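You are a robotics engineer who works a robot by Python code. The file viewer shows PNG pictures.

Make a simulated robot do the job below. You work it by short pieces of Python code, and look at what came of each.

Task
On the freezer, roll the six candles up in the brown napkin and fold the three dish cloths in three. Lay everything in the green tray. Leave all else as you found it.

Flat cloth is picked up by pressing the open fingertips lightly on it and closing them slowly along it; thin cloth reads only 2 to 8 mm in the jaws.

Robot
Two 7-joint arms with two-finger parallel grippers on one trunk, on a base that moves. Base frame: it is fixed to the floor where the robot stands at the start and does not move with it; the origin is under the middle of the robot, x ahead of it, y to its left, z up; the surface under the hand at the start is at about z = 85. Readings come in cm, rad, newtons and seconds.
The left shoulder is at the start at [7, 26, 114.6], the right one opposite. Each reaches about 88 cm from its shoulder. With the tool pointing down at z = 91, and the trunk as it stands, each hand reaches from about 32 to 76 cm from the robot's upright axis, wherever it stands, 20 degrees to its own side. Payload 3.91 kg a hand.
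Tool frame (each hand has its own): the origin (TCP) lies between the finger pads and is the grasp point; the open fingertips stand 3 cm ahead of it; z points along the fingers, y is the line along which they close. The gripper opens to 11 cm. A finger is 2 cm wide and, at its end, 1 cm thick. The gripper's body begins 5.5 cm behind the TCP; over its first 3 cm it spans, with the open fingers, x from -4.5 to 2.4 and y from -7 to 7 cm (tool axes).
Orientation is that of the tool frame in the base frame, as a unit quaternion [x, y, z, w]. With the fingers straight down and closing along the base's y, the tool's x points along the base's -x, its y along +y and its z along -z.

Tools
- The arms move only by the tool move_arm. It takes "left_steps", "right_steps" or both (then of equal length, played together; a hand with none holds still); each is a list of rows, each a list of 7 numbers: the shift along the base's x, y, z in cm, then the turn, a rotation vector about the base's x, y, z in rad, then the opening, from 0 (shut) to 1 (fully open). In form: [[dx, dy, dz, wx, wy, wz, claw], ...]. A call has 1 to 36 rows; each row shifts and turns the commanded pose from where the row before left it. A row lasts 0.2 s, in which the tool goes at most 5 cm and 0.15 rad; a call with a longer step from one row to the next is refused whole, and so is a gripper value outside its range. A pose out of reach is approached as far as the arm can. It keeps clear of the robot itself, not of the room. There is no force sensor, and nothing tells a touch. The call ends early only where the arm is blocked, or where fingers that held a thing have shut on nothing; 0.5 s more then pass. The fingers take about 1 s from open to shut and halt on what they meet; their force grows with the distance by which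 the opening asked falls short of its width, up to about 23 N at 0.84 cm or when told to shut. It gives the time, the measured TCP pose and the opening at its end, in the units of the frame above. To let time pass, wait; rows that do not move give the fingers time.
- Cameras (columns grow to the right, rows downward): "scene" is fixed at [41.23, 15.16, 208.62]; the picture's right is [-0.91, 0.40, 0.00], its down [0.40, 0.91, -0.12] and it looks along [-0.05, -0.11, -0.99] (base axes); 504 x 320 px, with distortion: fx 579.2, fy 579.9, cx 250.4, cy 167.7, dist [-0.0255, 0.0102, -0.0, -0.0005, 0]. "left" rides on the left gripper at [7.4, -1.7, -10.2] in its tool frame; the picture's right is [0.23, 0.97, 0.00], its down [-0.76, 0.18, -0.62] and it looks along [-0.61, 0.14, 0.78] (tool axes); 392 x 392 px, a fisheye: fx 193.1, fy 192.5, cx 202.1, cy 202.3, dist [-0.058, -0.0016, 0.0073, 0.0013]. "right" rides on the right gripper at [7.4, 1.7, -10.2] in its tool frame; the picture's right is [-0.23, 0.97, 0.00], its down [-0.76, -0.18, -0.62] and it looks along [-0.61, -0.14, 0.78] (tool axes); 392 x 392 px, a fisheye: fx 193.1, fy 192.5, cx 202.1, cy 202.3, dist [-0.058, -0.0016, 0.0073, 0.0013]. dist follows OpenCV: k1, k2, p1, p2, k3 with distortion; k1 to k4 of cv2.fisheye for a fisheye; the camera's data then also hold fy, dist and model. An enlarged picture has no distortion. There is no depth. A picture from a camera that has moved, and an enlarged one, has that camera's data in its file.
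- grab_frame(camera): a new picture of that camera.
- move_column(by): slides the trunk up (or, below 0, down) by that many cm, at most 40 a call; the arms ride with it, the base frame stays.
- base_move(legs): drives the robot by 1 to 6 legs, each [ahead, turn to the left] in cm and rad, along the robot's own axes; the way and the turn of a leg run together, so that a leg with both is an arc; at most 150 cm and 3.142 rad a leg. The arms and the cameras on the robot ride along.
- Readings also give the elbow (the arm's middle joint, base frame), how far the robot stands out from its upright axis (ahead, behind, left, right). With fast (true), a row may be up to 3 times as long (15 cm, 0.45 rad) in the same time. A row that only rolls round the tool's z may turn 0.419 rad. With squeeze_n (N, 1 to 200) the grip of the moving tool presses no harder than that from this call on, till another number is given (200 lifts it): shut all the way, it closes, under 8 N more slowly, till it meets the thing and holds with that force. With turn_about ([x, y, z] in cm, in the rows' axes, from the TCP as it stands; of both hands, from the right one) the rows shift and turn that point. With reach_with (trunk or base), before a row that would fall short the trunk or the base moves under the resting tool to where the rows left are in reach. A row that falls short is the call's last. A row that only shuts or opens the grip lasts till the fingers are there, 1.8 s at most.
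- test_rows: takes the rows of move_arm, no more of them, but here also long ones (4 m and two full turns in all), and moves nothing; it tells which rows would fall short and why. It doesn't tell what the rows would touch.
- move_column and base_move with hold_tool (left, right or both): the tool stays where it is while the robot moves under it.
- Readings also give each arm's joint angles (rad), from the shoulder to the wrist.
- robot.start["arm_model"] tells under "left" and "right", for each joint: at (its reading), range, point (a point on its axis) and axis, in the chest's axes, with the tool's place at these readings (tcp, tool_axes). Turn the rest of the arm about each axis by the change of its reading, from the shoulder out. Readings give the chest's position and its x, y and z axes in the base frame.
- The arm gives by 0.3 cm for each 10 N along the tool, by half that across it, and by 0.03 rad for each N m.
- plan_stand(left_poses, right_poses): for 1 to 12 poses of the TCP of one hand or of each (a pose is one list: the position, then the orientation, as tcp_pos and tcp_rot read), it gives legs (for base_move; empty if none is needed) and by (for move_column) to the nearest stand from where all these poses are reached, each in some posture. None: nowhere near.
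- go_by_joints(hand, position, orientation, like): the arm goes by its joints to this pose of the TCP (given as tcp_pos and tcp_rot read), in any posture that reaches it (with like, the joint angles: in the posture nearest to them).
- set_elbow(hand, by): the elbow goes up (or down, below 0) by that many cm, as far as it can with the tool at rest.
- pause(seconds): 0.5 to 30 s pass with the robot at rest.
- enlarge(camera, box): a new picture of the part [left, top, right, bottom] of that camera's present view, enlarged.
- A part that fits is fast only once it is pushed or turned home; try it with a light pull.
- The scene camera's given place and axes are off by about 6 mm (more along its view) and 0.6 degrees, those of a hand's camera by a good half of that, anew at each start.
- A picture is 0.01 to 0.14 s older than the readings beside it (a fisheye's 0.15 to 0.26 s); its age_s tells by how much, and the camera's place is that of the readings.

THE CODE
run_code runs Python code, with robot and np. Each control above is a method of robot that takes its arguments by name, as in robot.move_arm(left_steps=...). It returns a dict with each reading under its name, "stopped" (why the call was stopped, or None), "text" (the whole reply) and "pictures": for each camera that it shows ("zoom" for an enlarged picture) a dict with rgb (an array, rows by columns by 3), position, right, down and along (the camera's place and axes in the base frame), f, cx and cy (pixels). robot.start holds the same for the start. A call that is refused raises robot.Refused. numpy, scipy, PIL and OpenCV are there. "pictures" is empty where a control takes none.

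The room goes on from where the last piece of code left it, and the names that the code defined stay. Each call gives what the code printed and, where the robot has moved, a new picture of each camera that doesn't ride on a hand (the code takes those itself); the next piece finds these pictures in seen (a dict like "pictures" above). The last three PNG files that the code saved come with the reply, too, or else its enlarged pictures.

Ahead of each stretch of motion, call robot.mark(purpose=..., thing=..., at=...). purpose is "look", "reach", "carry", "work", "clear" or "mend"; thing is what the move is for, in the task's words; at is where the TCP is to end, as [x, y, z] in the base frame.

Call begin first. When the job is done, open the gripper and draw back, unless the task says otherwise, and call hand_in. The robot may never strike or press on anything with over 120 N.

Request:
begin()

```text
The code runs in /workdir/runs/start0.
time: 0.0
left_tcp_pos: [56.15, 29.18, 102.08]
left_tcp_rot: [0.002, 1.0, 0.0, 0.001]
left_grip_width: 11.02
left_joint angles: [2.183, 0.52, -2.196, 1.618, -1.255, 0.508, 2.581]
left_elbow: [36.0, 42.6, 132.7]
right_tcp_pos: [36.76, -11.95, 108.09]
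right_tcp_rot: [0.0, 1.0, 0.0, 0.0]
right_grip_width: 11.02
right_joint angles: [2.656, 0.22, -2.224, 2.269, -0.641, 0.616, -2.724]
right_elbow: [26.1, -31.8, 146.8]
trunk travel left (down, up): [-65.6, 28.4]
robot x, y, heading: [0.24, -0.03, 0.003]
stands out: [61.0, 28.0, 51.0, 40.0]
chest position: [0.02, 0.01, 114.55]
chest axes: [[1.0, 0.0, -0.0002], [0.0, 1.0, -0.0001], [0.0002, 0.0001, 1.0]]
at 0 s; pictures: scene
```

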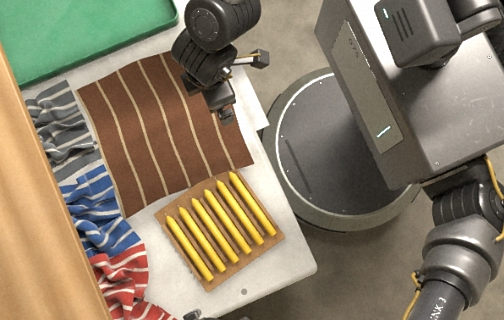

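```python
import cv2
from PIL import Image
print(robot.start.keys())
print(robot.start['text'] if 'text' in robot.start else '')
for k,v in robot.start['pictures'].items():
    print(k,{a:b for a,b in v.items() if a!='rgb'})
def save(p,name,s=1):
    im=Image.fromarray(np.asarray(p['rgb'] if isinstance(p,dict) else p).astype('uint8'))
    if s!=1: im=im.resize((int(im.width*s),int(im.height*s)),Image.LANCZOS)
    im.save(name)
L=robot.grab_frame(camera='left')['pictures']['left']
R=robot.grab_frame(camera='right')['pictures']['right']
S=robot.grab_frame(camera='scene')['pictures']['scene']
for v in (L,R,S): print({a:b for a,b in v.items() if a!='rgb'})
save(S,'s.png',3);save(L,'l.png',2.5);save(R,'r.png',2.5)
print(robot.start['arm_model'])
```

```text
dict_keys(['stopped', 'text', 'time', 'left_tcp_pos', 'left_tcp_rot', 'left_grip_width', 'left_joint angles', 'left_elbow', 'right_tcp_pos', 'right_tcp_rot', 'right_grip_width', 'right_joint angles', 'right_elbow', 'trunk travel left (down, up)', 'robot x, y, heading', 'stands out', 'chest position', 'chest axes', 'pictures', 'arm_model'])
time: 0.0
left_tcp_pos: [56.15, 29.18, 102.08]
left_tcp_rot: [0.002, 1.0, 0.0, 0.001]
left_grip_width: 11.02
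left_joint angles: [2.183, 0.52, -2.196, 1.618, -1.255, 0.508, 2.581]
left_elbow: [36.0, 42.6, 132.7]
right_tcp_pos: [36.76, -11.95, 108.09]
right_tcp_rot: [0.0, 1.0, 0.0, 0.0]
right_grip_width: 11.02
right_joint angles: [2.656, 0.22, -2.224, 2.269, -0.641, 0.616, -2.724]
right_elbow: [26.1, -31.8, 146.8]
trunk travel left (down, up): [-65.6, 28.4]
robot x, y, heading: [0.24, -0.03, 0.003]
stands out: [61.0, 28.0, 51.0, 40.0]
chest position: [0.02, 0.01, 114.55]
chest axes: [[1.0, 0.0, -0.0002], [0.0, 1.0, -0.0001], [0.0002, 0.0001, 1.0]]
scene {'position': array([ 41.23,  15.16, 208.62]), 'right': array([-0.9149,  0.4038,  0.    ]), 'down': array([ 0.4008,  0.9082, -0.1205]), 'along': array([-0.0487, -0.1102, -0.9927]), 'f': 579.2, 'cx': 250.4, 'cy': 167.7, 'fy': 579.9, 'dist': array([-0.0255,  0.0102, -0.    , -0.0005,  0.    ]), 'model': 'radial', 'age_s': 0.085}
right {'position': array([ 29.33, -10.2 , 118.2 ]), 'right': array([2.280e-01, 9.736e-01, 3.000e-04]), 'down': array([ 0.7617, -0.1786,  0.6229]), 'along': array([ 0.6065, -0.1418, -0.7824]), 'f': 193.1, 'cx': 202.1, 'cy': 202.3, 'fy': 192.5, 'dist': array([-0.058 , -0.0016,  0.0073,  0.0013]), 'model': 'fisheye', 'age_s': 0.183}
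left {'position': array([ 48.61,  27.48, 112.27]), 'right': array([-2.228e-01,  9.749e-01,  1.000e-04]), 'down': array([0.7616, 0.174 , 0.6242]), 'along': array([ 0.6085,  0.1393, -0.7812]), 'f': 193.1, 'cx': 202.1, 'cy': 202.3, 'fy': 192.5, 'dist': array([-0.058 , -0.0016,  0.0073,  0.0013]), 'model': 'fisheye', 'age_s': 0.212}
{'position': array([ 48.61,  27.48, 112.27]), 'right': array([-2.228e-01,  9.749e-01,  1.000e-04]), 'down': array([0.7616, 0.174 , 0.6242]), 'along': array([ 0.6085,  0.1393, -0.7812]), 'f': 193.1, 'cx': 202.1, 'cy': 202.3, 'fy': 192.5, 'dist': array([-0.058 , -0.0016,  0.0073,  0.0013]), 'model': 'fisheye', 'age_s': 0.212}
{'position': array([ 29.33, -10.2 , 118.2 ]), 'right': array([2.280e-01, 9.736e-01, 3.000e-04]), 'down': array([ 0.7617, -0.1786,  0.6229]), 'along': array([ 0.6065, -0.1418, -0.7824]), 'f': 193.1, 'cx': 202.1, 'cy': 202.3, 'fy': 192.5, 'dist': array([-0.058 , -0.0016,  0.0073,  0.0013]), 'model': 'fisheye', 'age_s': 0.183}
{'position': array([ 41.23,  15.16, 208.62]), 'right': array([-0.9149,  0.4038,  0.    ]), 'down': array([ 0.4008,  0.9082, -0.1205]), 'along': array([-0.0487, -0.1102, -0.9927]), 'f': 579.2, 'cx': 250.4, 'cy': 167.7, 'fy': 579.9, 'dist': array([-0.0255,  0.0102, -0.    , -0.0005,  0.    ]), 'model': 'radial', 'age_s': 0.085}
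{'left': {'at': [2.18288, 0.51924, -2.19615, 1.61775, -1.25454, 0.50719, 2.58064], 'range': [[-1.15192, 2.96706], [-0.40143, 2.56563], [-2.56563, 2.56563], [0.03491, 2.51327], [-1.46608, 1.46608], [-2.00713, 2.00713], [-3.00197, 3.00197]], 'point': [[6.98, 18.77, 0.01], [6.98, 26.01, 0.01], [15.05, 31.64, 5.67], [35.93, 42.6, 18.12], [52.89, 27.18, 13.34], [56.09, 29.17, 6.57], [56.1, 29.17, 1.07]], 'axis': [[0.0, -1.0, -0.0001], [-0.5746, -0.0001, 0.8184], [-0.7105, -0.4962, -0.4989], [0.2282, 0.5082, -0.8304], [-0.741, -0.4626, -0.4867], [-0.5292, 0.8485, -0.0007], [-0.0013, 0.0, 1.0]], 'slides': [False, False, False, False, False, False, False], 'tcp': [56.11, 29.17, -12.43], 'tool_axes': [[-1.0, 0.0032, -0.0013], [0.0032, 1.0, 0.0], [0.0013, 0.0, -1.0]]}, 'right': {'at': [2.65639, 0.21921, -2.22355, 2.26806, -0.63984, 0.6168, -2.72376], 'range': [[-1.15192, 2.96706], [-0.40143, 2.56563], [-2.56563, 2.56563], [0.03491, 2.51327], [-1.46608, 1.46608], [-2.00713, 2.00713], [-3.00197, 3.00197]], 'point': [[6.98, -18.79, 0.01], [6.98, -26.02, 0.01], [12.15, -28.49, 9.81], [26.12, -31.85, 32.28], [32.64, -13.79, 18.88], [36.74, -11.96, 12.56], [36.73, -11.96, 7.06]], 'axis': [[0.0, -1.0, -0.0001], [0.8846, 0.0, -0.4663], [0.4551, -0.2175, 0.8635], [-0.6412, 0.5928, 0.4873], [0.7456, 0.3312, 0.5782], [-0.4061, 0.9138, 0.0002], [-0.0004, 0.0001, -1.0]], 'slides': [False, False, False, False, False, False, False], 'tcp': [36.73, -11.96, -6.44], 'tool_axes': [[-1.0, -0.0004, 0.0004], [-0.0004, 1.0, 0.0001], [-0.0004, 0.0001, -1.0]]}}
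at 0 s; pictures: s.png, l.png, r.png
```

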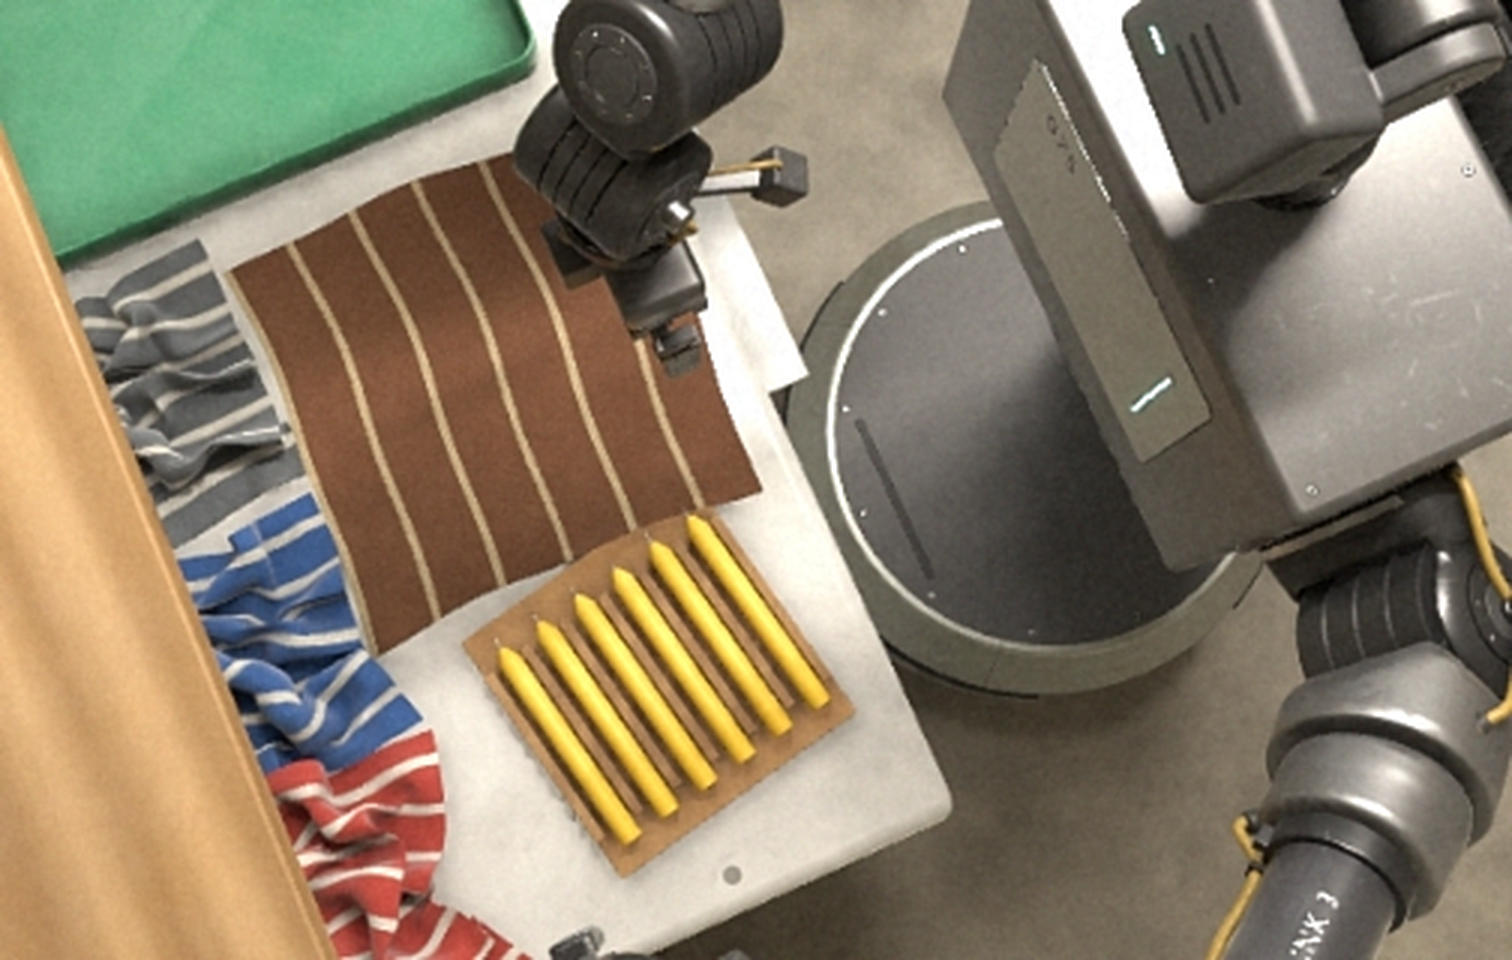

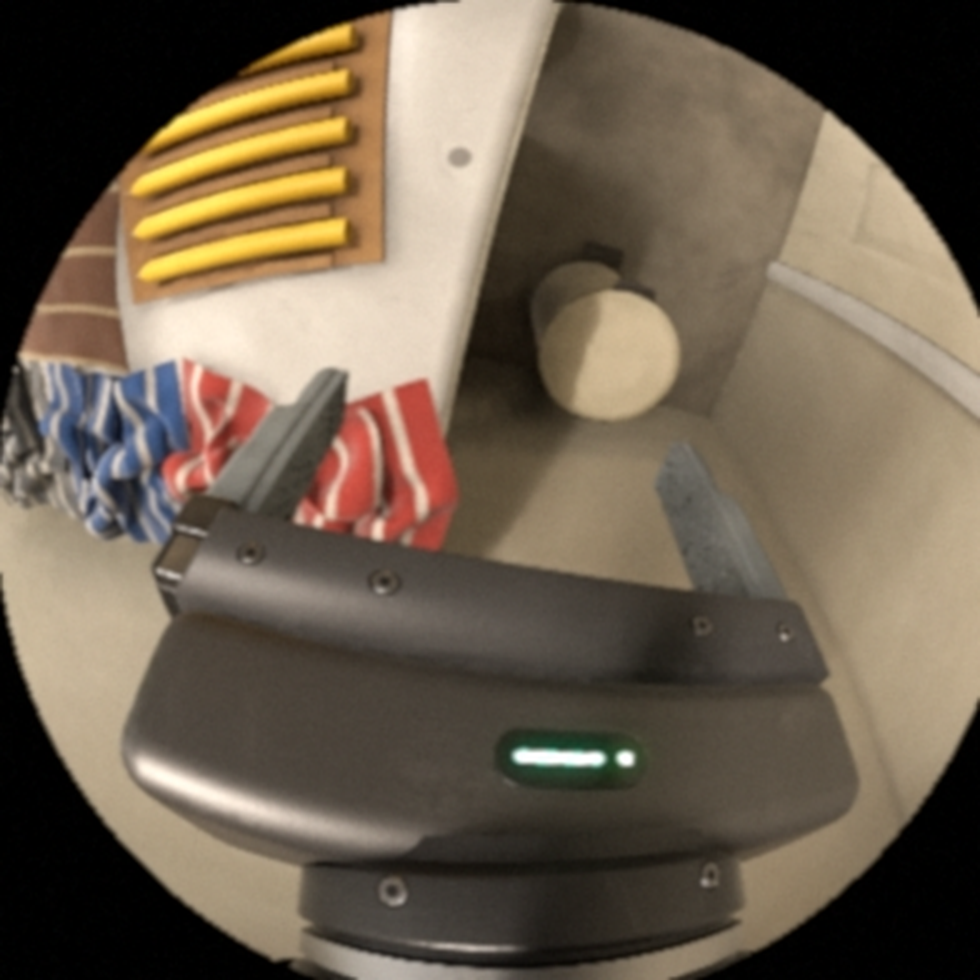

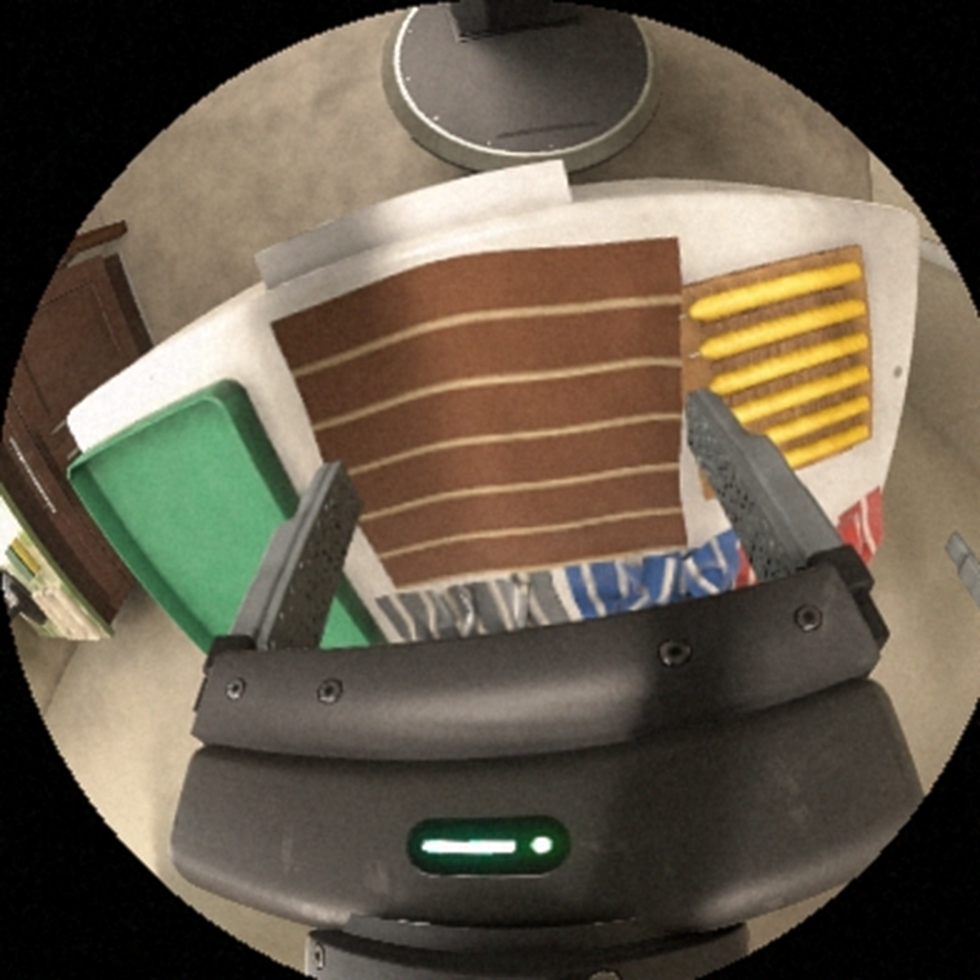

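```python
from scipy.spatial.transform import Rotation as Rot
from PIL import ImageDraw
def proj(p,P):
    P=np.asarray(P,float); sh=P.shape[:-1]; d=P.reshape(-1,3)-p['position']
    x=d@p['right'];y=d@p['down'];z=d@p['along']
    fx=p['f'];fy=p.get('fy',fx);k=p.get('dist',None);m=p.get('model',None)
    if m=='fisheye':
        r=np.hypot(x,y)+1e-12;t=np.arctan2(r,z)
        td=t*(1+k[0]*t**2+k[1]*t**4+k[2]*t**6+k[3]*t**8)
        u=fx*td*x/r+p['cx'];v=fy*td*y/r+p['cy']
        bad=t>1.25;u[bad]=-1e4;v[bad]=-1e4
    else:
        zz=np.where(z>1e-3,z,1e-3);a=x/zz;b=y/zz
        if k is not None and len(k)==5:
            r2=a*a+b*b;s=1+k[0]*r2+k[1]*r2**2+k[4]*r2**3
            a,b=a*s+2*k[2]*a*b+k[3]*(r2+2*a*a),b*s+k[2]*(r2+2*b*b)+2*k[3]*a*b
        u=fx*a+p['cx'];v=fy*b+p['cy']
    return np.stack([u,v],-1).reshape(sh+(2,))
def ray(p,u,v):
    fx=p['f'];fy=p.get('fy',fx);k=p.get('dist',None);m=p.get('model',None)
    a=(u-p['cx'])/fx;b=(v-p['cy'])/fy
    if m=='fisheye':
        td=np.hypot(a,b)+1e-12;t=td
        for i in range(30): t=td/(1+k[0]*t**2+k[1]*t**4+k[2]*t**6+k[3]*t**8)
        d=np.sin(t)*(a/td*p['right']+b/td*p['down'])+np.cos(t)*p['along']
    else:
        if k is not None and len(k)==5:
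            a,b=cv2.undistortPoints(np.array([[[a,b]]],float),np.eye(3),np.asarray(k,float))[0,0]
        d=a*p['right']+b*p['down']+p['along']
    return d/np.linalg.norm(d)
def onz(p,u,v,z=85):
    d=ray(p,u,v);return p['position']+d*(z-p['position'][2])/d[2]
def tri(obs):
    A=np.zeros((3,3));b=np.zeros(3)
    for p,u,v in obs:
        d=ray(p,u,v);M=np.eye(3)-np.outer(d,d);A+=M;b+=M@p['position']
    X=np.linalg.solve(A,b)
    return X,[round(float(np.linalg.norm(np.cross(X-p['position'],ray(p,u,v)))),2) for p,u,v in obs]
def top(p,name=None,xr=(20,90),yr=(-70,45),z=85,s=12,grid=5,marks=()):
    # up = +x, left = +y
    H=int((xr[1]-xr[0])*s);W=int((yr[1]-yr[0])*s)
    X=xr[1]-(np.arange(H)+.5)/s;Y=yr[1]-(np.arange(W)+.5)/s
    P=np.stack([np.repeat(X[:,None],W,1),np.repeat(Y[None],H,0),np.full((H,W),z)],-1)
    uv=proj(p,P).astype('float32')
    im=cv2.remap(np.asarray(p['rgb']).astype('uint8'),uv[...,0],uv[...,1],cv2.INTER_CUBIC)
    if name is None: return im
    I=Image.fromarray(im);D=ImageDraw.Draw(I,'RGBA')
    for x in range(int(np.ceil(xr[0]/grid)*grid),int(xr[1])+1,grid):
        r=(xr[1]-x)*s;D.line([0,r,W,r],fill=(0,255,255,90 if x%10==0 else 45));D.text((2,r-11),str(x),fill=(255,0,255,255))
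    for y in range(int(np.ceil(yr[0]/grid)*grid),int(yr[1])+1,grid):
        c=(yr[1]-y)*s;D.line([c,0,c,H],fill=(0,255,255,90 if y%10==0 else 45));D.text((c+2,H-12),str(y),fill=(255,0,255,255))
    for m in marks:
        c=(yr[1]-m[1])*s;r=(xr[1]-m[0])*s;D.ellipse([c-4,r-4,c+4,r+4],outline=(255,0,255,255),width=2)
    I.save(name);return im
S0,L0,R0=S,L,R
top(S,'ts.png');top(L,'tl.png');top(R,'tr.png');
```

```text
at 0 s; pictures: ts.png, tl.png, tr.png
```

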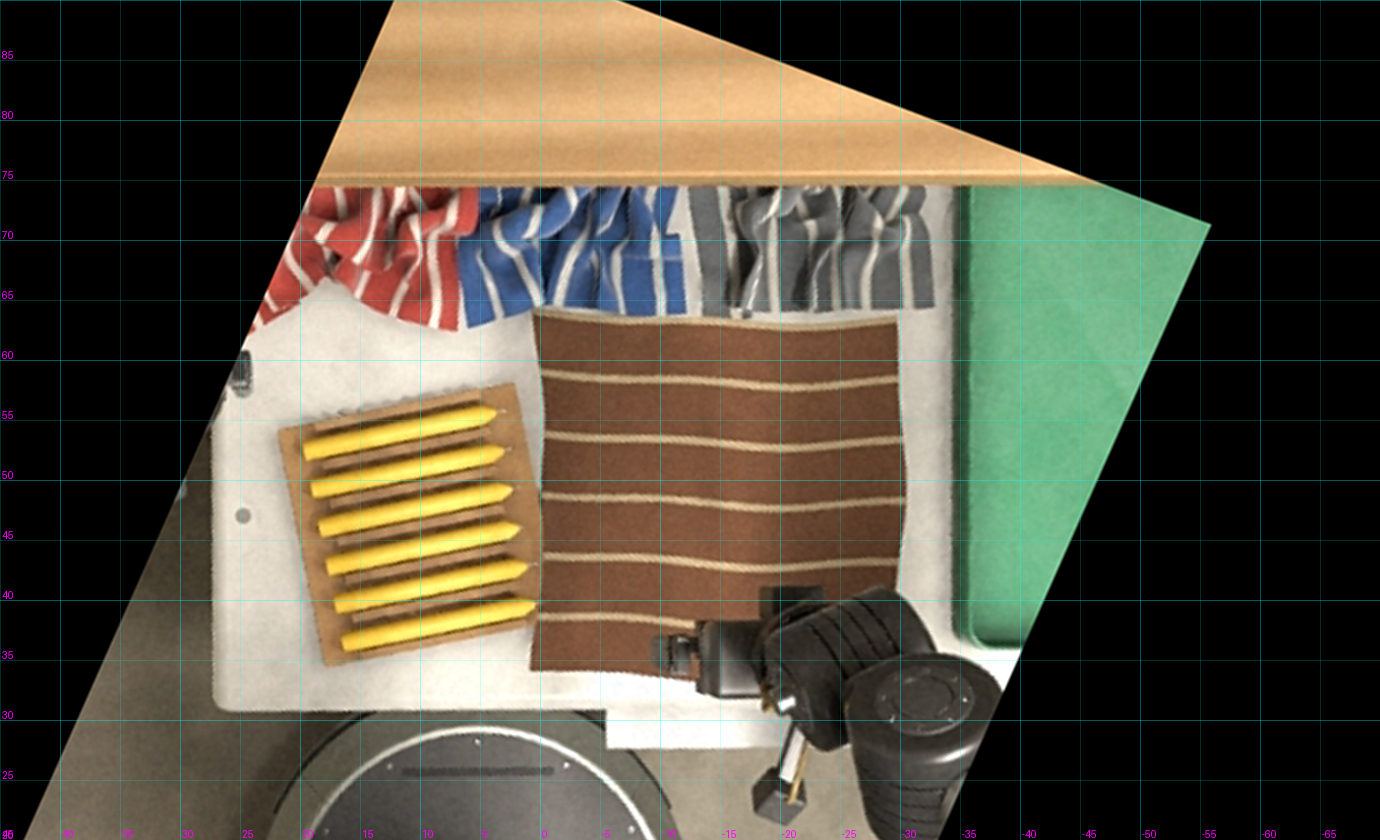

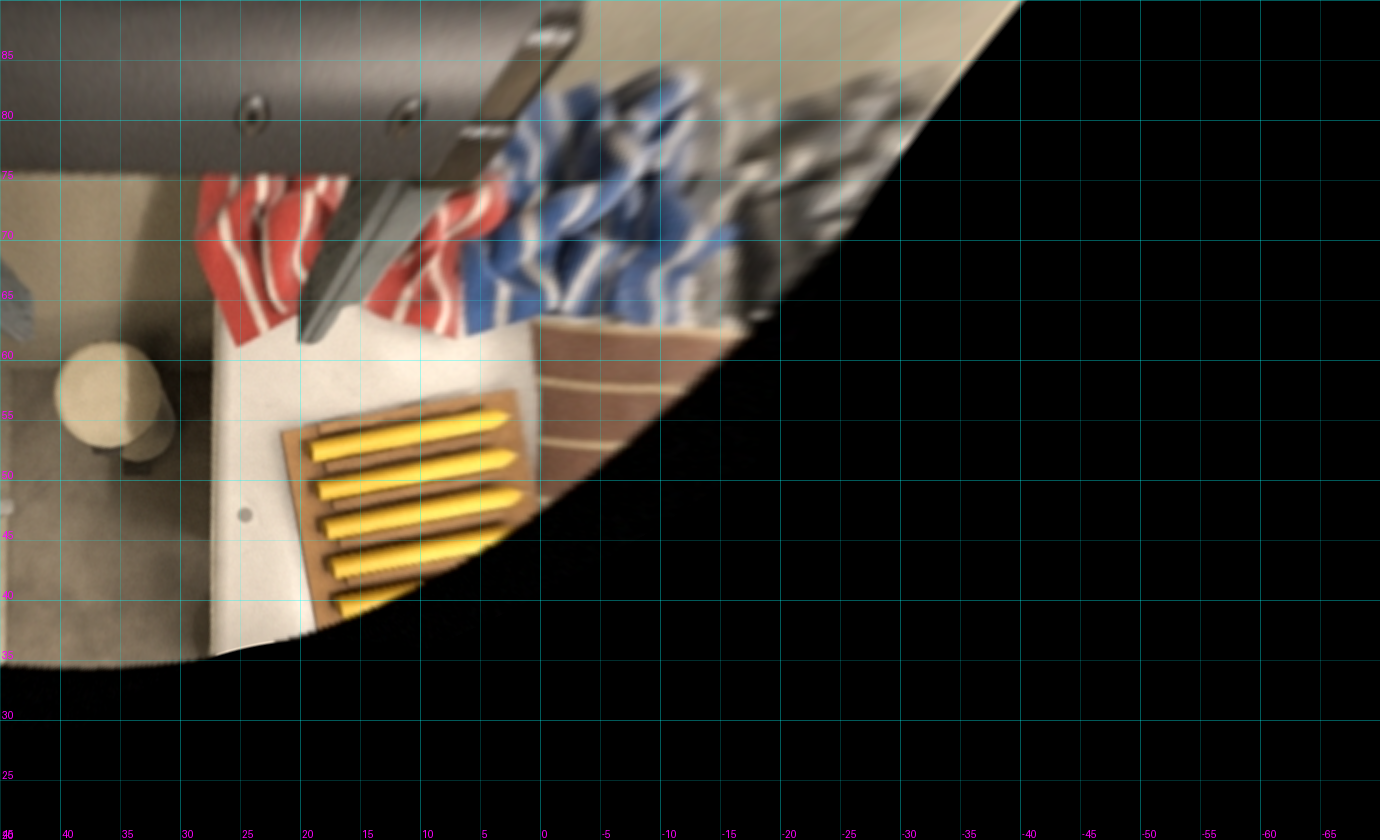

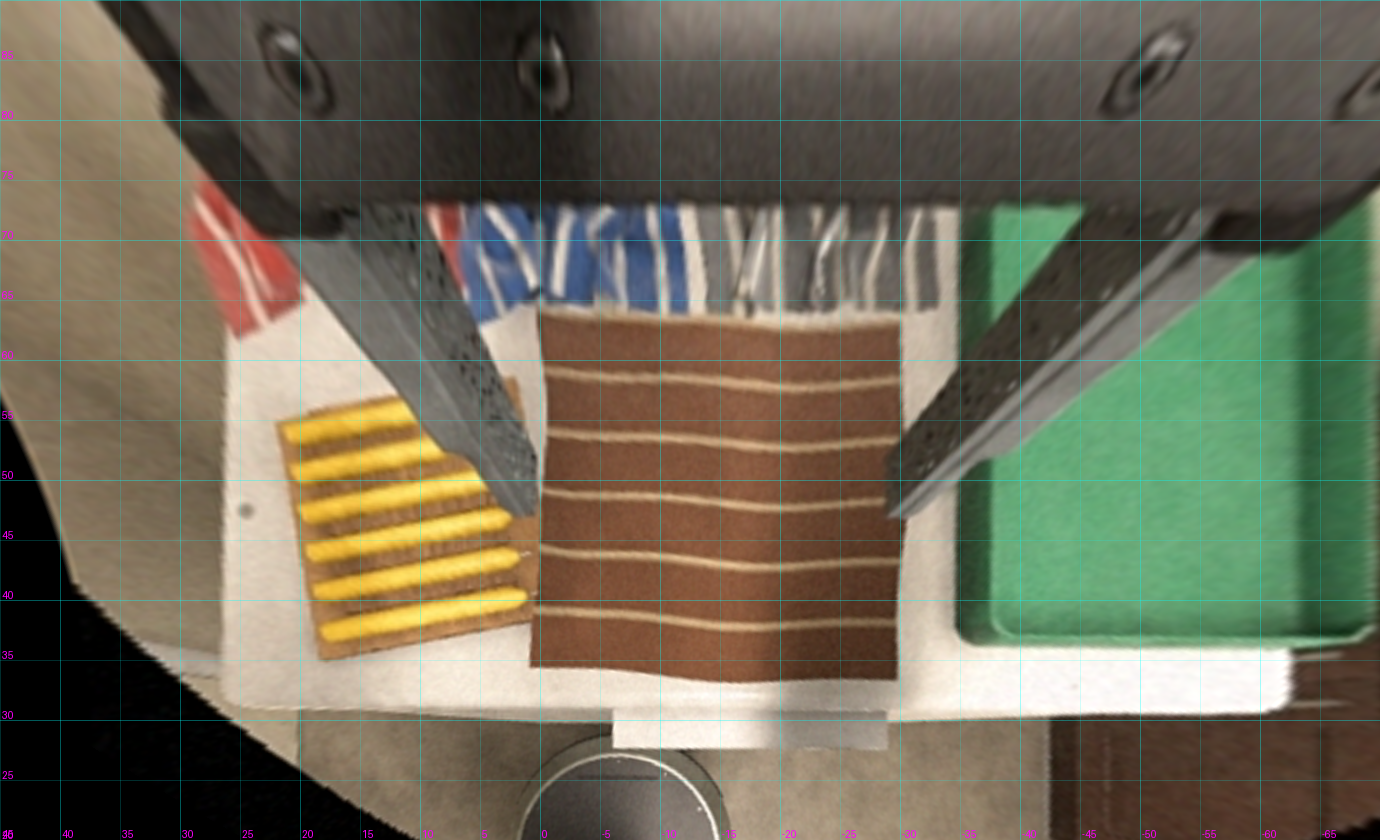

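```python
def zoom(cam,box,name=None,s=1):
    r=robot.enlarge(camera=cam,box=list(box));p=r['pictures']['zoom']
    if name: save(p,name,s)
    return p
z1=zoom('scene',[0,60,150,210],'z1.png',2);print({a:b for a,b in z1.items() if a!='rgb'},z1['rgb'].shape)
z2=zoom('scene',[40,170,190,320],'z2.png',2)
z3=zoom('scene',[150,160,290,300],'z3.png',2)
```

```text
{'position': array([ 41.23,  15.16, 208.62]), 'right': array([-0.9149,  0.4038,  0.    ]), 'down': array([ 0.4008,  0.9082, -0.1205]), 'along': array([-0.0487, -0.1102, -0.9927]), 'f': 1227.6, 'cx': 567.8, 'cy': 229.0, 'age_s': 0.085} (319, 504, 3)
at 0 s; pictures: z1.png, z2.png, z3.png
```

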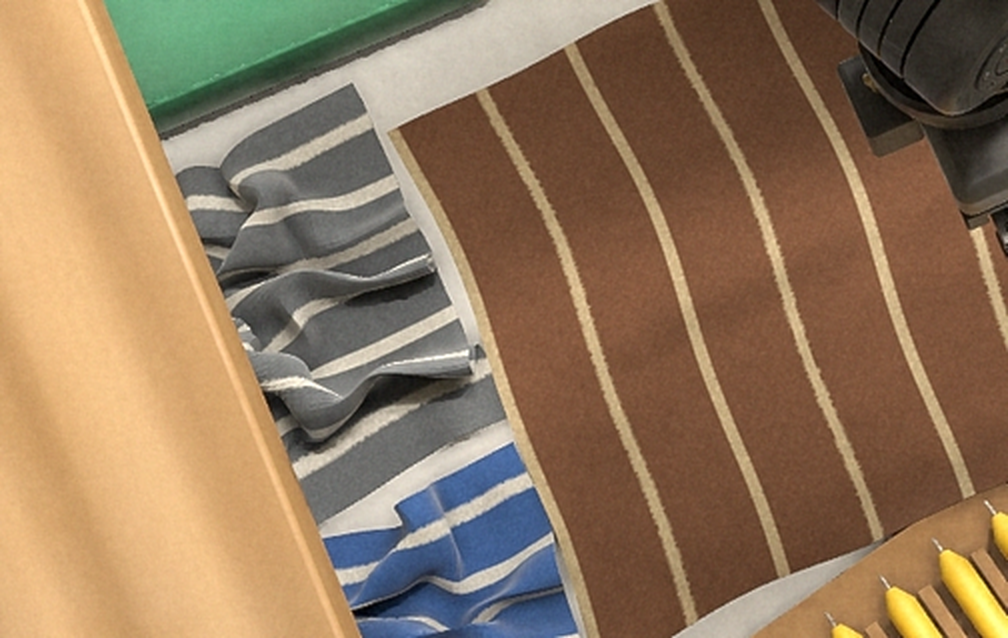

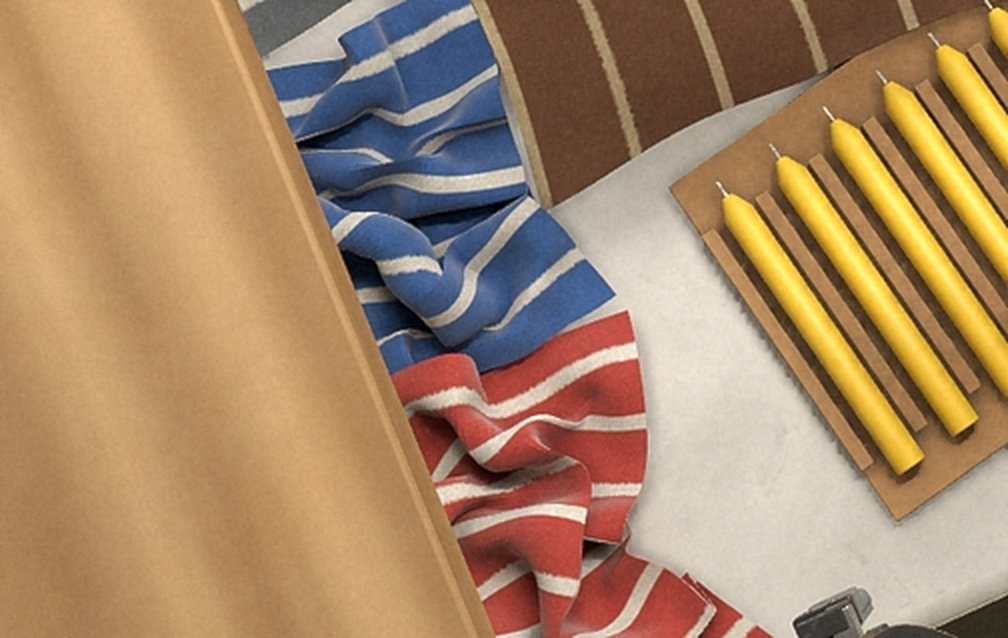

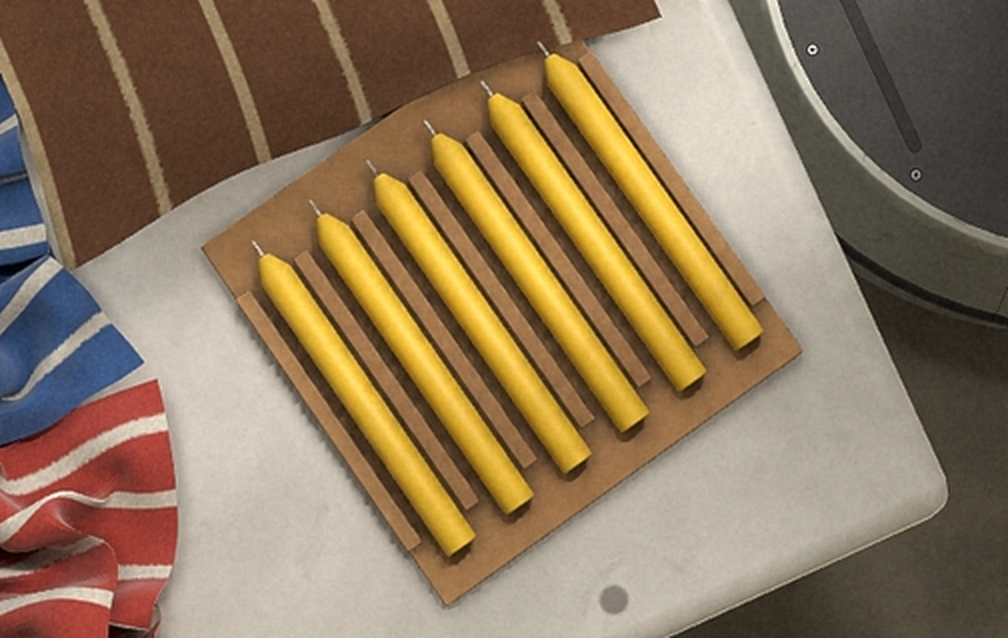

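```python
z4=zoom('left',[0,110,120,230],'z4.png',2);print({a:b for a,b in z4.items() if a!='rgb'},z4['rgb'].shape)
z5=zoom('left',[40,0,170,130],'z5.png',2)
z6=zoom('right',[260,85,370,205],'z6.png',2)
```

```text
{'position': array([ 48.61,  27.48, 112.27]), 'right': array([-2.228e-01,  9.749e-01,  1.000e-04]), 'down': array([0.7616, 0.174 , 0.6242]), 'along': array([ 0.6085,  0.1393, -0.7812]), 'f': 91.4, 'cx': 195.8, 'cy': 195.8, 'age_s': 0.212} (392, 392, 3)
at 0 s; pictures: z4.png, z5.png, z6.png
```

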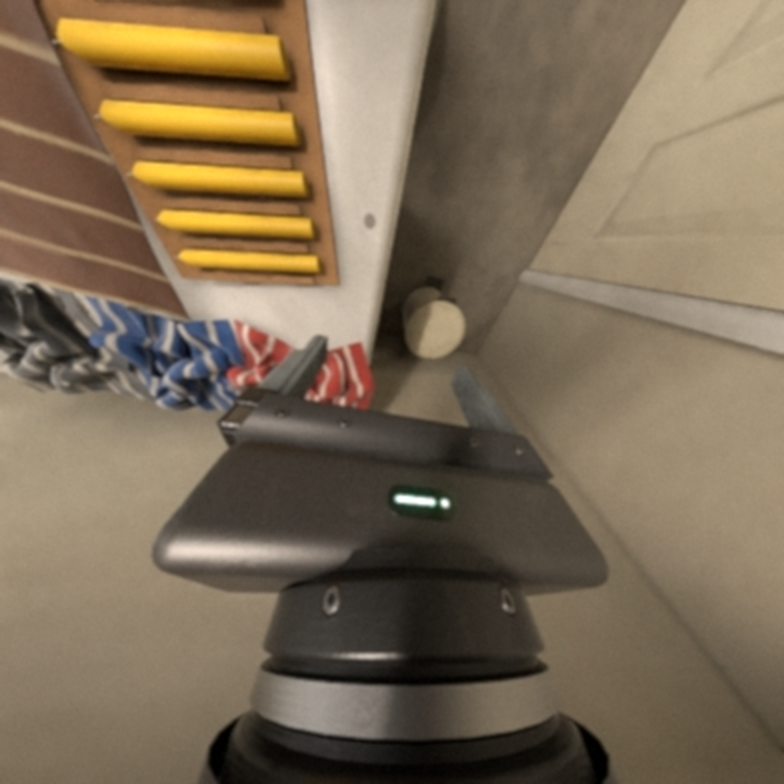

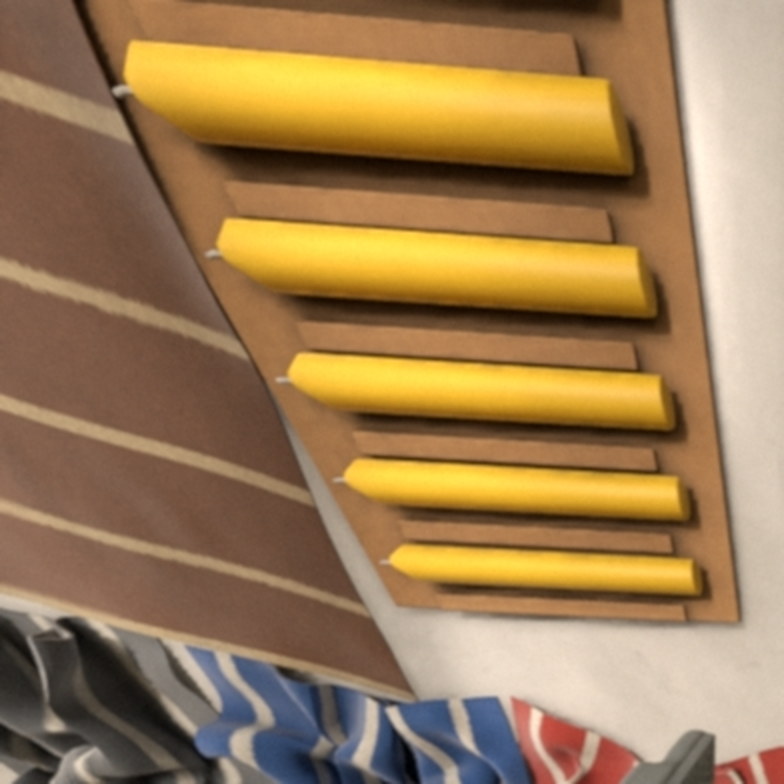

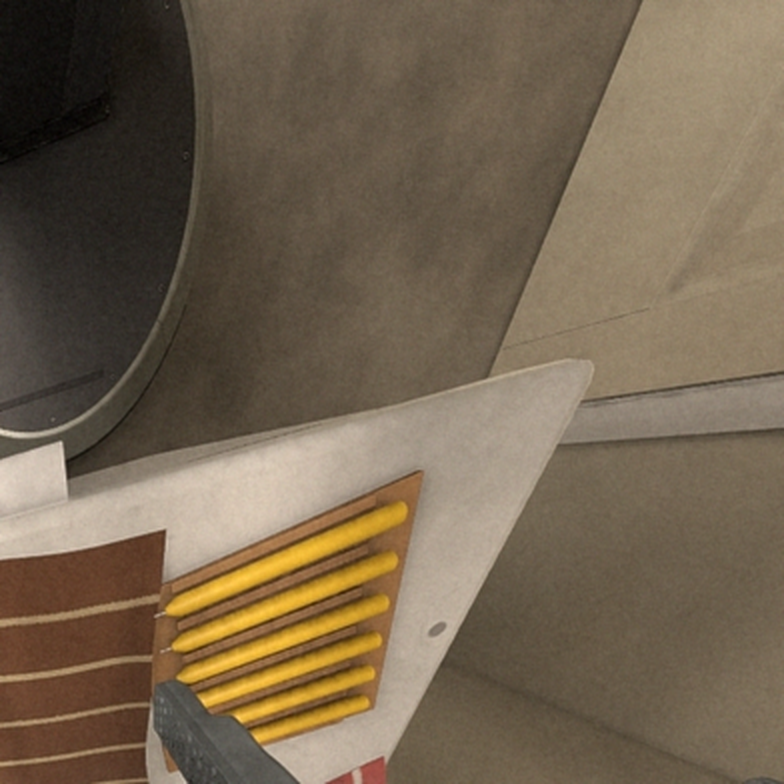

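```python
def zoom_at(cam,P,half,name=None,s=2,base=None):
    b=base or robot.grab_frame(camera=cam)['pictures'][cam]
    u,v=proj(b,P);H,W=b['rgb'].shape[:2]
    hx=half;hy=half*H/W
    u=min(max(u,hx),W-hx);v=min(max(v,hy),H-hy)
    return zoom(cam,[int(round(u-hx)),int(round(v-hy)),int(round(u+hx)),int(round(v+hy))],name,s)
def mosaic(cam,name,xr,yr,z=85,s=20,half=42,step=None,grid=5,marks=(),draw=True):
    b=robot.grab_frame(camera=cam)['pictures'][cam]
    H=int((xr[1]-xr[0])*s);W=int((yr[1]-yr[0])*s)
    X=xr[1]-(np.arange(H)+.5)/s;Y=yr[1]-(np.arange(W)+.5)/s
    P=np.stack([np.repeat(X[:,None],W,1),np.repeat(Y[None],H,0),np.full((H,W),z)],-1)
    uvb=proj(b,P).astype('float32');h,w=b['rgb'].shape[:2]
    out=cv2.remap(np.asarray(b['rgb']).astype('uint8'),uvb[...,0],uvb[...,1],cv2.INTER_CUBIC)
    ok=(uvb[...,0]>0)&(uvb[...,0]<w)&(uvb[...,1]>0)&(uvb[...,1]<h)
    hx=half;hy=half*h/w;zs=[]
    u0,u1=uvb[...,0][ok].min(),uvb[...,0][ok].max();v0,v1=uvb[...,1][ok].min(),uvb[...,1][ok].max()
    best=np.zeros((H,W))
    for u in np.linspace(u0+hx*.9,u1-hx*.9,max(1,int(np.ceil((u1-u0)/(1.8*hx))))):
        for v in np.linspace(v0+hy*.9,v1-hy*.9,max(1,int(np.ceil((v1-v0)/(1.8*hy))))):
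            u=min(max(u,hx),w-hx);v=min(max(v,hy),h-hy)
            if not (ok&(abs(uvb[...,0]-u)<hx*.9)&(abs(uvb[...,1]-v)<hy*.9)).any(): continue
            try: p=zoom(cam,[int(u-hx),int(v-hy),int(u+hx),int(v+hy)])
            except Exception as e: continue
            uv=proj(p,P).astype('float32');hh,ww=p['rgb'].shape[:2]
            m=np.minimum(np.minimum(uv[...,0],ww-1-uv[...,0]),np.minimum(uv[...,1],hh-1-uv[...,1]))
            sc=np.where(m>1,p['f']+m*1e-3,0);sel=sc>best
            im=cv2.remap(np.asarray(p['rgb']).astype('uint8'),uv[...,0],uv[...,1],cv2.INTER_CUBIC)
            out[sel]=im[sel];best[sel]=sc[sel];zs.append(p)
    I=Image.fromarray(out);D=ImageDraw.Draw(I,'RGBA')
    if draw:
        for x in range(int(np.ceil(xr[0]/grid)*grid),int(xr[1])+1,grid):
            r=(xr[1]-x)*s;D.line([0,r,W,r],fill=(0,255,255,80 if x%10==0 else 45));D.text((2,r-11),str(x),fill=(255,0,255,255))
        for y in range(int(np.ceil(yr[0]/grid)*grid),int(yr[1])+1,grid):
            c=(yr[1]-y)*s;D.line([c,0,c,H],fill=(0,255,255,80 if y%10==0 else 45));D.text((c+2,H-12),str(y),fill=(255,0,255,255))
    for m in marks:
        c=(yr[1]-m[1])*s;r=(xr[1]-m[0])*s;D.ellipse([c-4,r-4,c+4,r+4],outline=(255,0,255,255),width=2)
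    if name: I.save(name)
    return out
import time
t=time.time()
mS=mosaic('scene','ms.png',(30,65),(-5,30),s=28,half=60)
mL=mosaic('left','ml.png',(30,65),(-5,30),s=28,half=40)
mR=mosaic('right','mr.png',(30,65),(-5,30),s=28,half=30)
print(time.time()-t)
```

```text
12.610135078430176
at 0 s; pictures: ms.png, ml.png, mr.png
```

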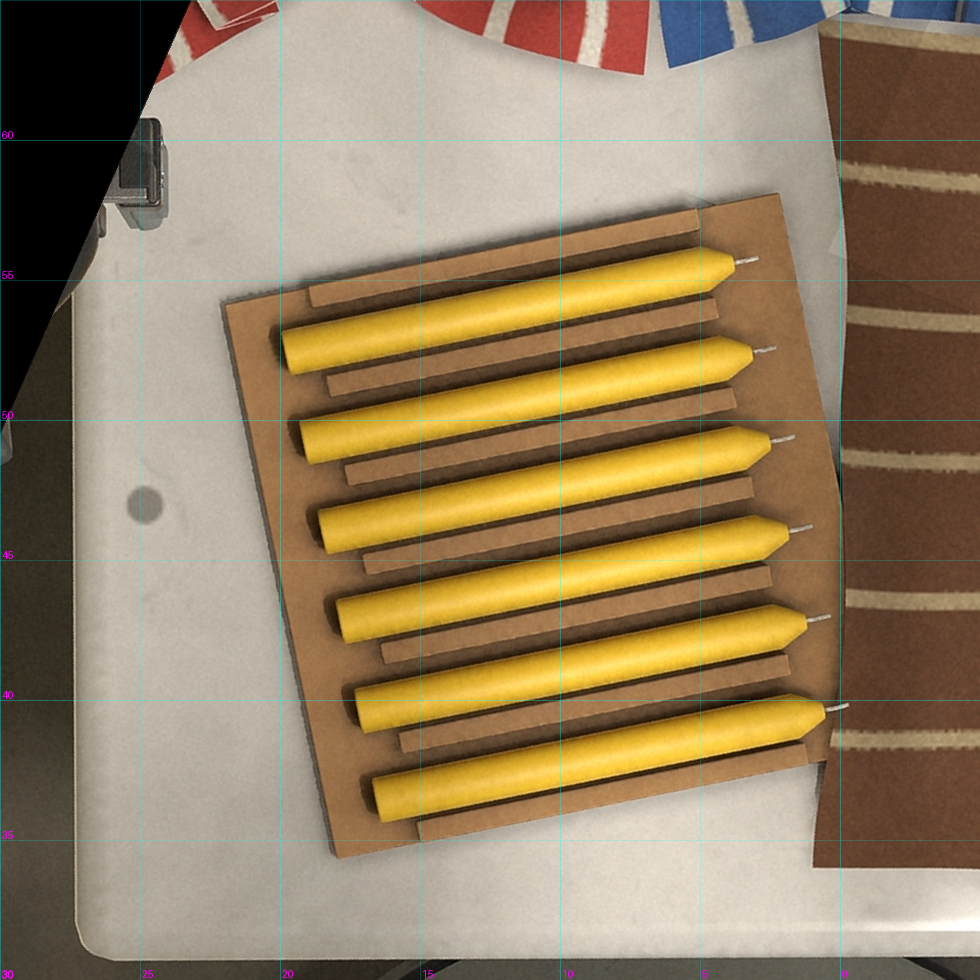

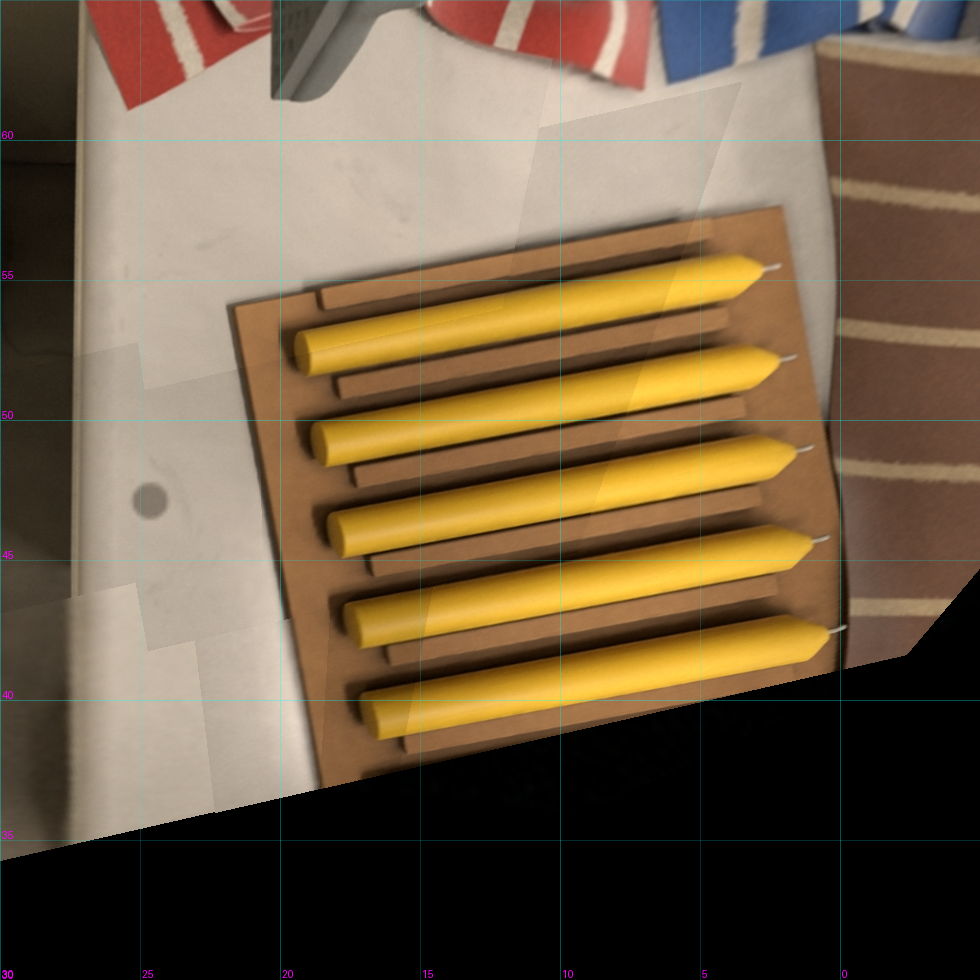

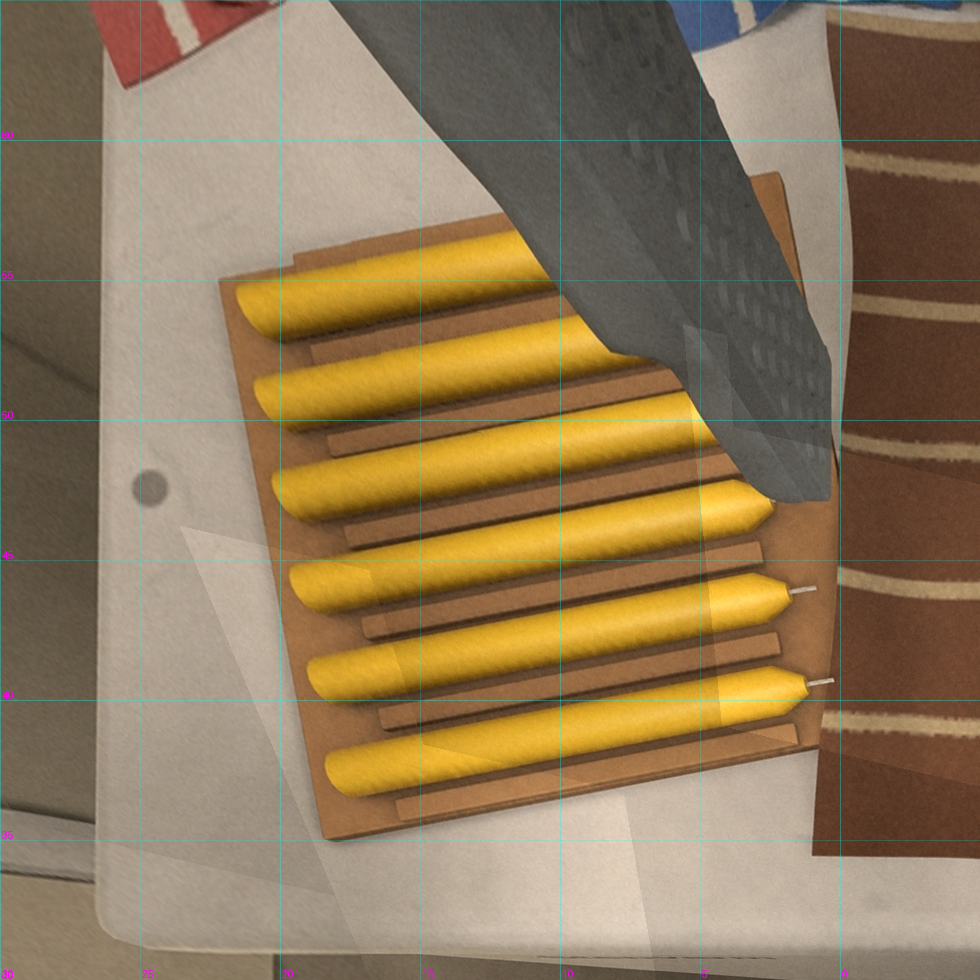

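```python
def mp(c,r,xr=(30,65),yr=(-5,30),s=28,z=85): return np.array([xr[1]-r/s,yr[1]-c/s,z])
def tri3(obs):
    A=np.zeros((3,3));b=np.zeros(3);ds=[]
    for o,q in obs:
        d=(q-o)/np.linalg.norm(q-o);M=np.eye(3)-np.outer(d,d);A+=M;b+=M@o;ds.append((o,d))
    X=np.linalg.solve(A,b);return X.round(2),[round(float(np.linalg.norm(np.cross(X-o,d))),2) for o,d in ds]
oS,oL,oR=S0['position'],L0['position'],R0['position']
pts={'dot':[(145,505),(150,500),(150,488)],
 'rack far left':[(226,304),(234,307),(219,281)],
 'rack far right':[(779,194),(781,207),(779,172)],
 'red corner':[None,(128,110),(126,89)],
 'rail end 1':[(310,286),(321,289),(294,256)],
 'rail end 5':[(400,733),(405,735),(383,709)],
 'wick5':[(830,617),(846,627),(815,589)],
 'wick5 base':[(807,622),(829,633),(790,593)],
 'nap stripe':[(843,458),(836,465),(841,441)]}
for k,v in pts.items():
    obs=[(o,mp(*q)) for o,q in zip((oS,oL,oR),v) if q]
    print(k,tri3(obs),tri3(obs[-2:]))
mosaic('right','mr.png',(25,90),(-75,-25),s=16,half=40);
mosaic('scene','ms.png',(50,80),(-40,30),s=22,half=60);
mosaic('left','ml.png',(55,95),(-40,35),s=20,half=30);
```

```text
dot (array([47.2 , 24.66, 85.14]), [0.29, 0.05, 0.33]) (array([47.32, 24.57, 85.15]), [0.19, 0.19])
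rack far left (array([54.16, 21.73, 85.6 ]), [0.18, 0.24, 0.36]) (array([54.18, 21.63, 85.61]), [0.29, 0.29])
rack far right (array([57.96,  2.14, 85.39]), [0.1, 0.48, 0.46]) (array([57.92,  2.09, 85.4 ]), [0.47, 0.47])
red corner (array([61.31, 25.32, 85.15]), [0.3, 0.3]) (array([61.31, 25.32, 85.15]), [0.3, 0.3])
rail end 1 (array([54.73, 18.77, 85.95]), [0.14, 0.27, 0.36]) (array([54.76, 18.69, 85.95]), [0.31, 0.31])
rail end 5 (array([39.1 , 15.75, 85.81]), [0.26, 0.15, 0.34]) (array([39.24, 15.8 , 85.81]), [0.22, 0.22])
wick5 (array([43.06,  0.58, 86.1 ]), [0.15, 0.34, 0.39]) (array([43.14,  0.65, 86.09]), [0.36, 0.36])
wick5 base (array([42.88,  1.39, 86.28]), [0.13, 0.3, 0.37]) (array([42.95,  1.44, 86.27]), [0.33, 0.33])
nap stripe (array([ 4.869e+01, -3.000e-02,  8.519e+01]), [0.08, 0.39, 0.41]) (array([4.872e+01, 2.000e-02, 8.518e+01]), [0.39, 0.39])
at 0 s; pictures: mr.png, ms.png, ml.png
```

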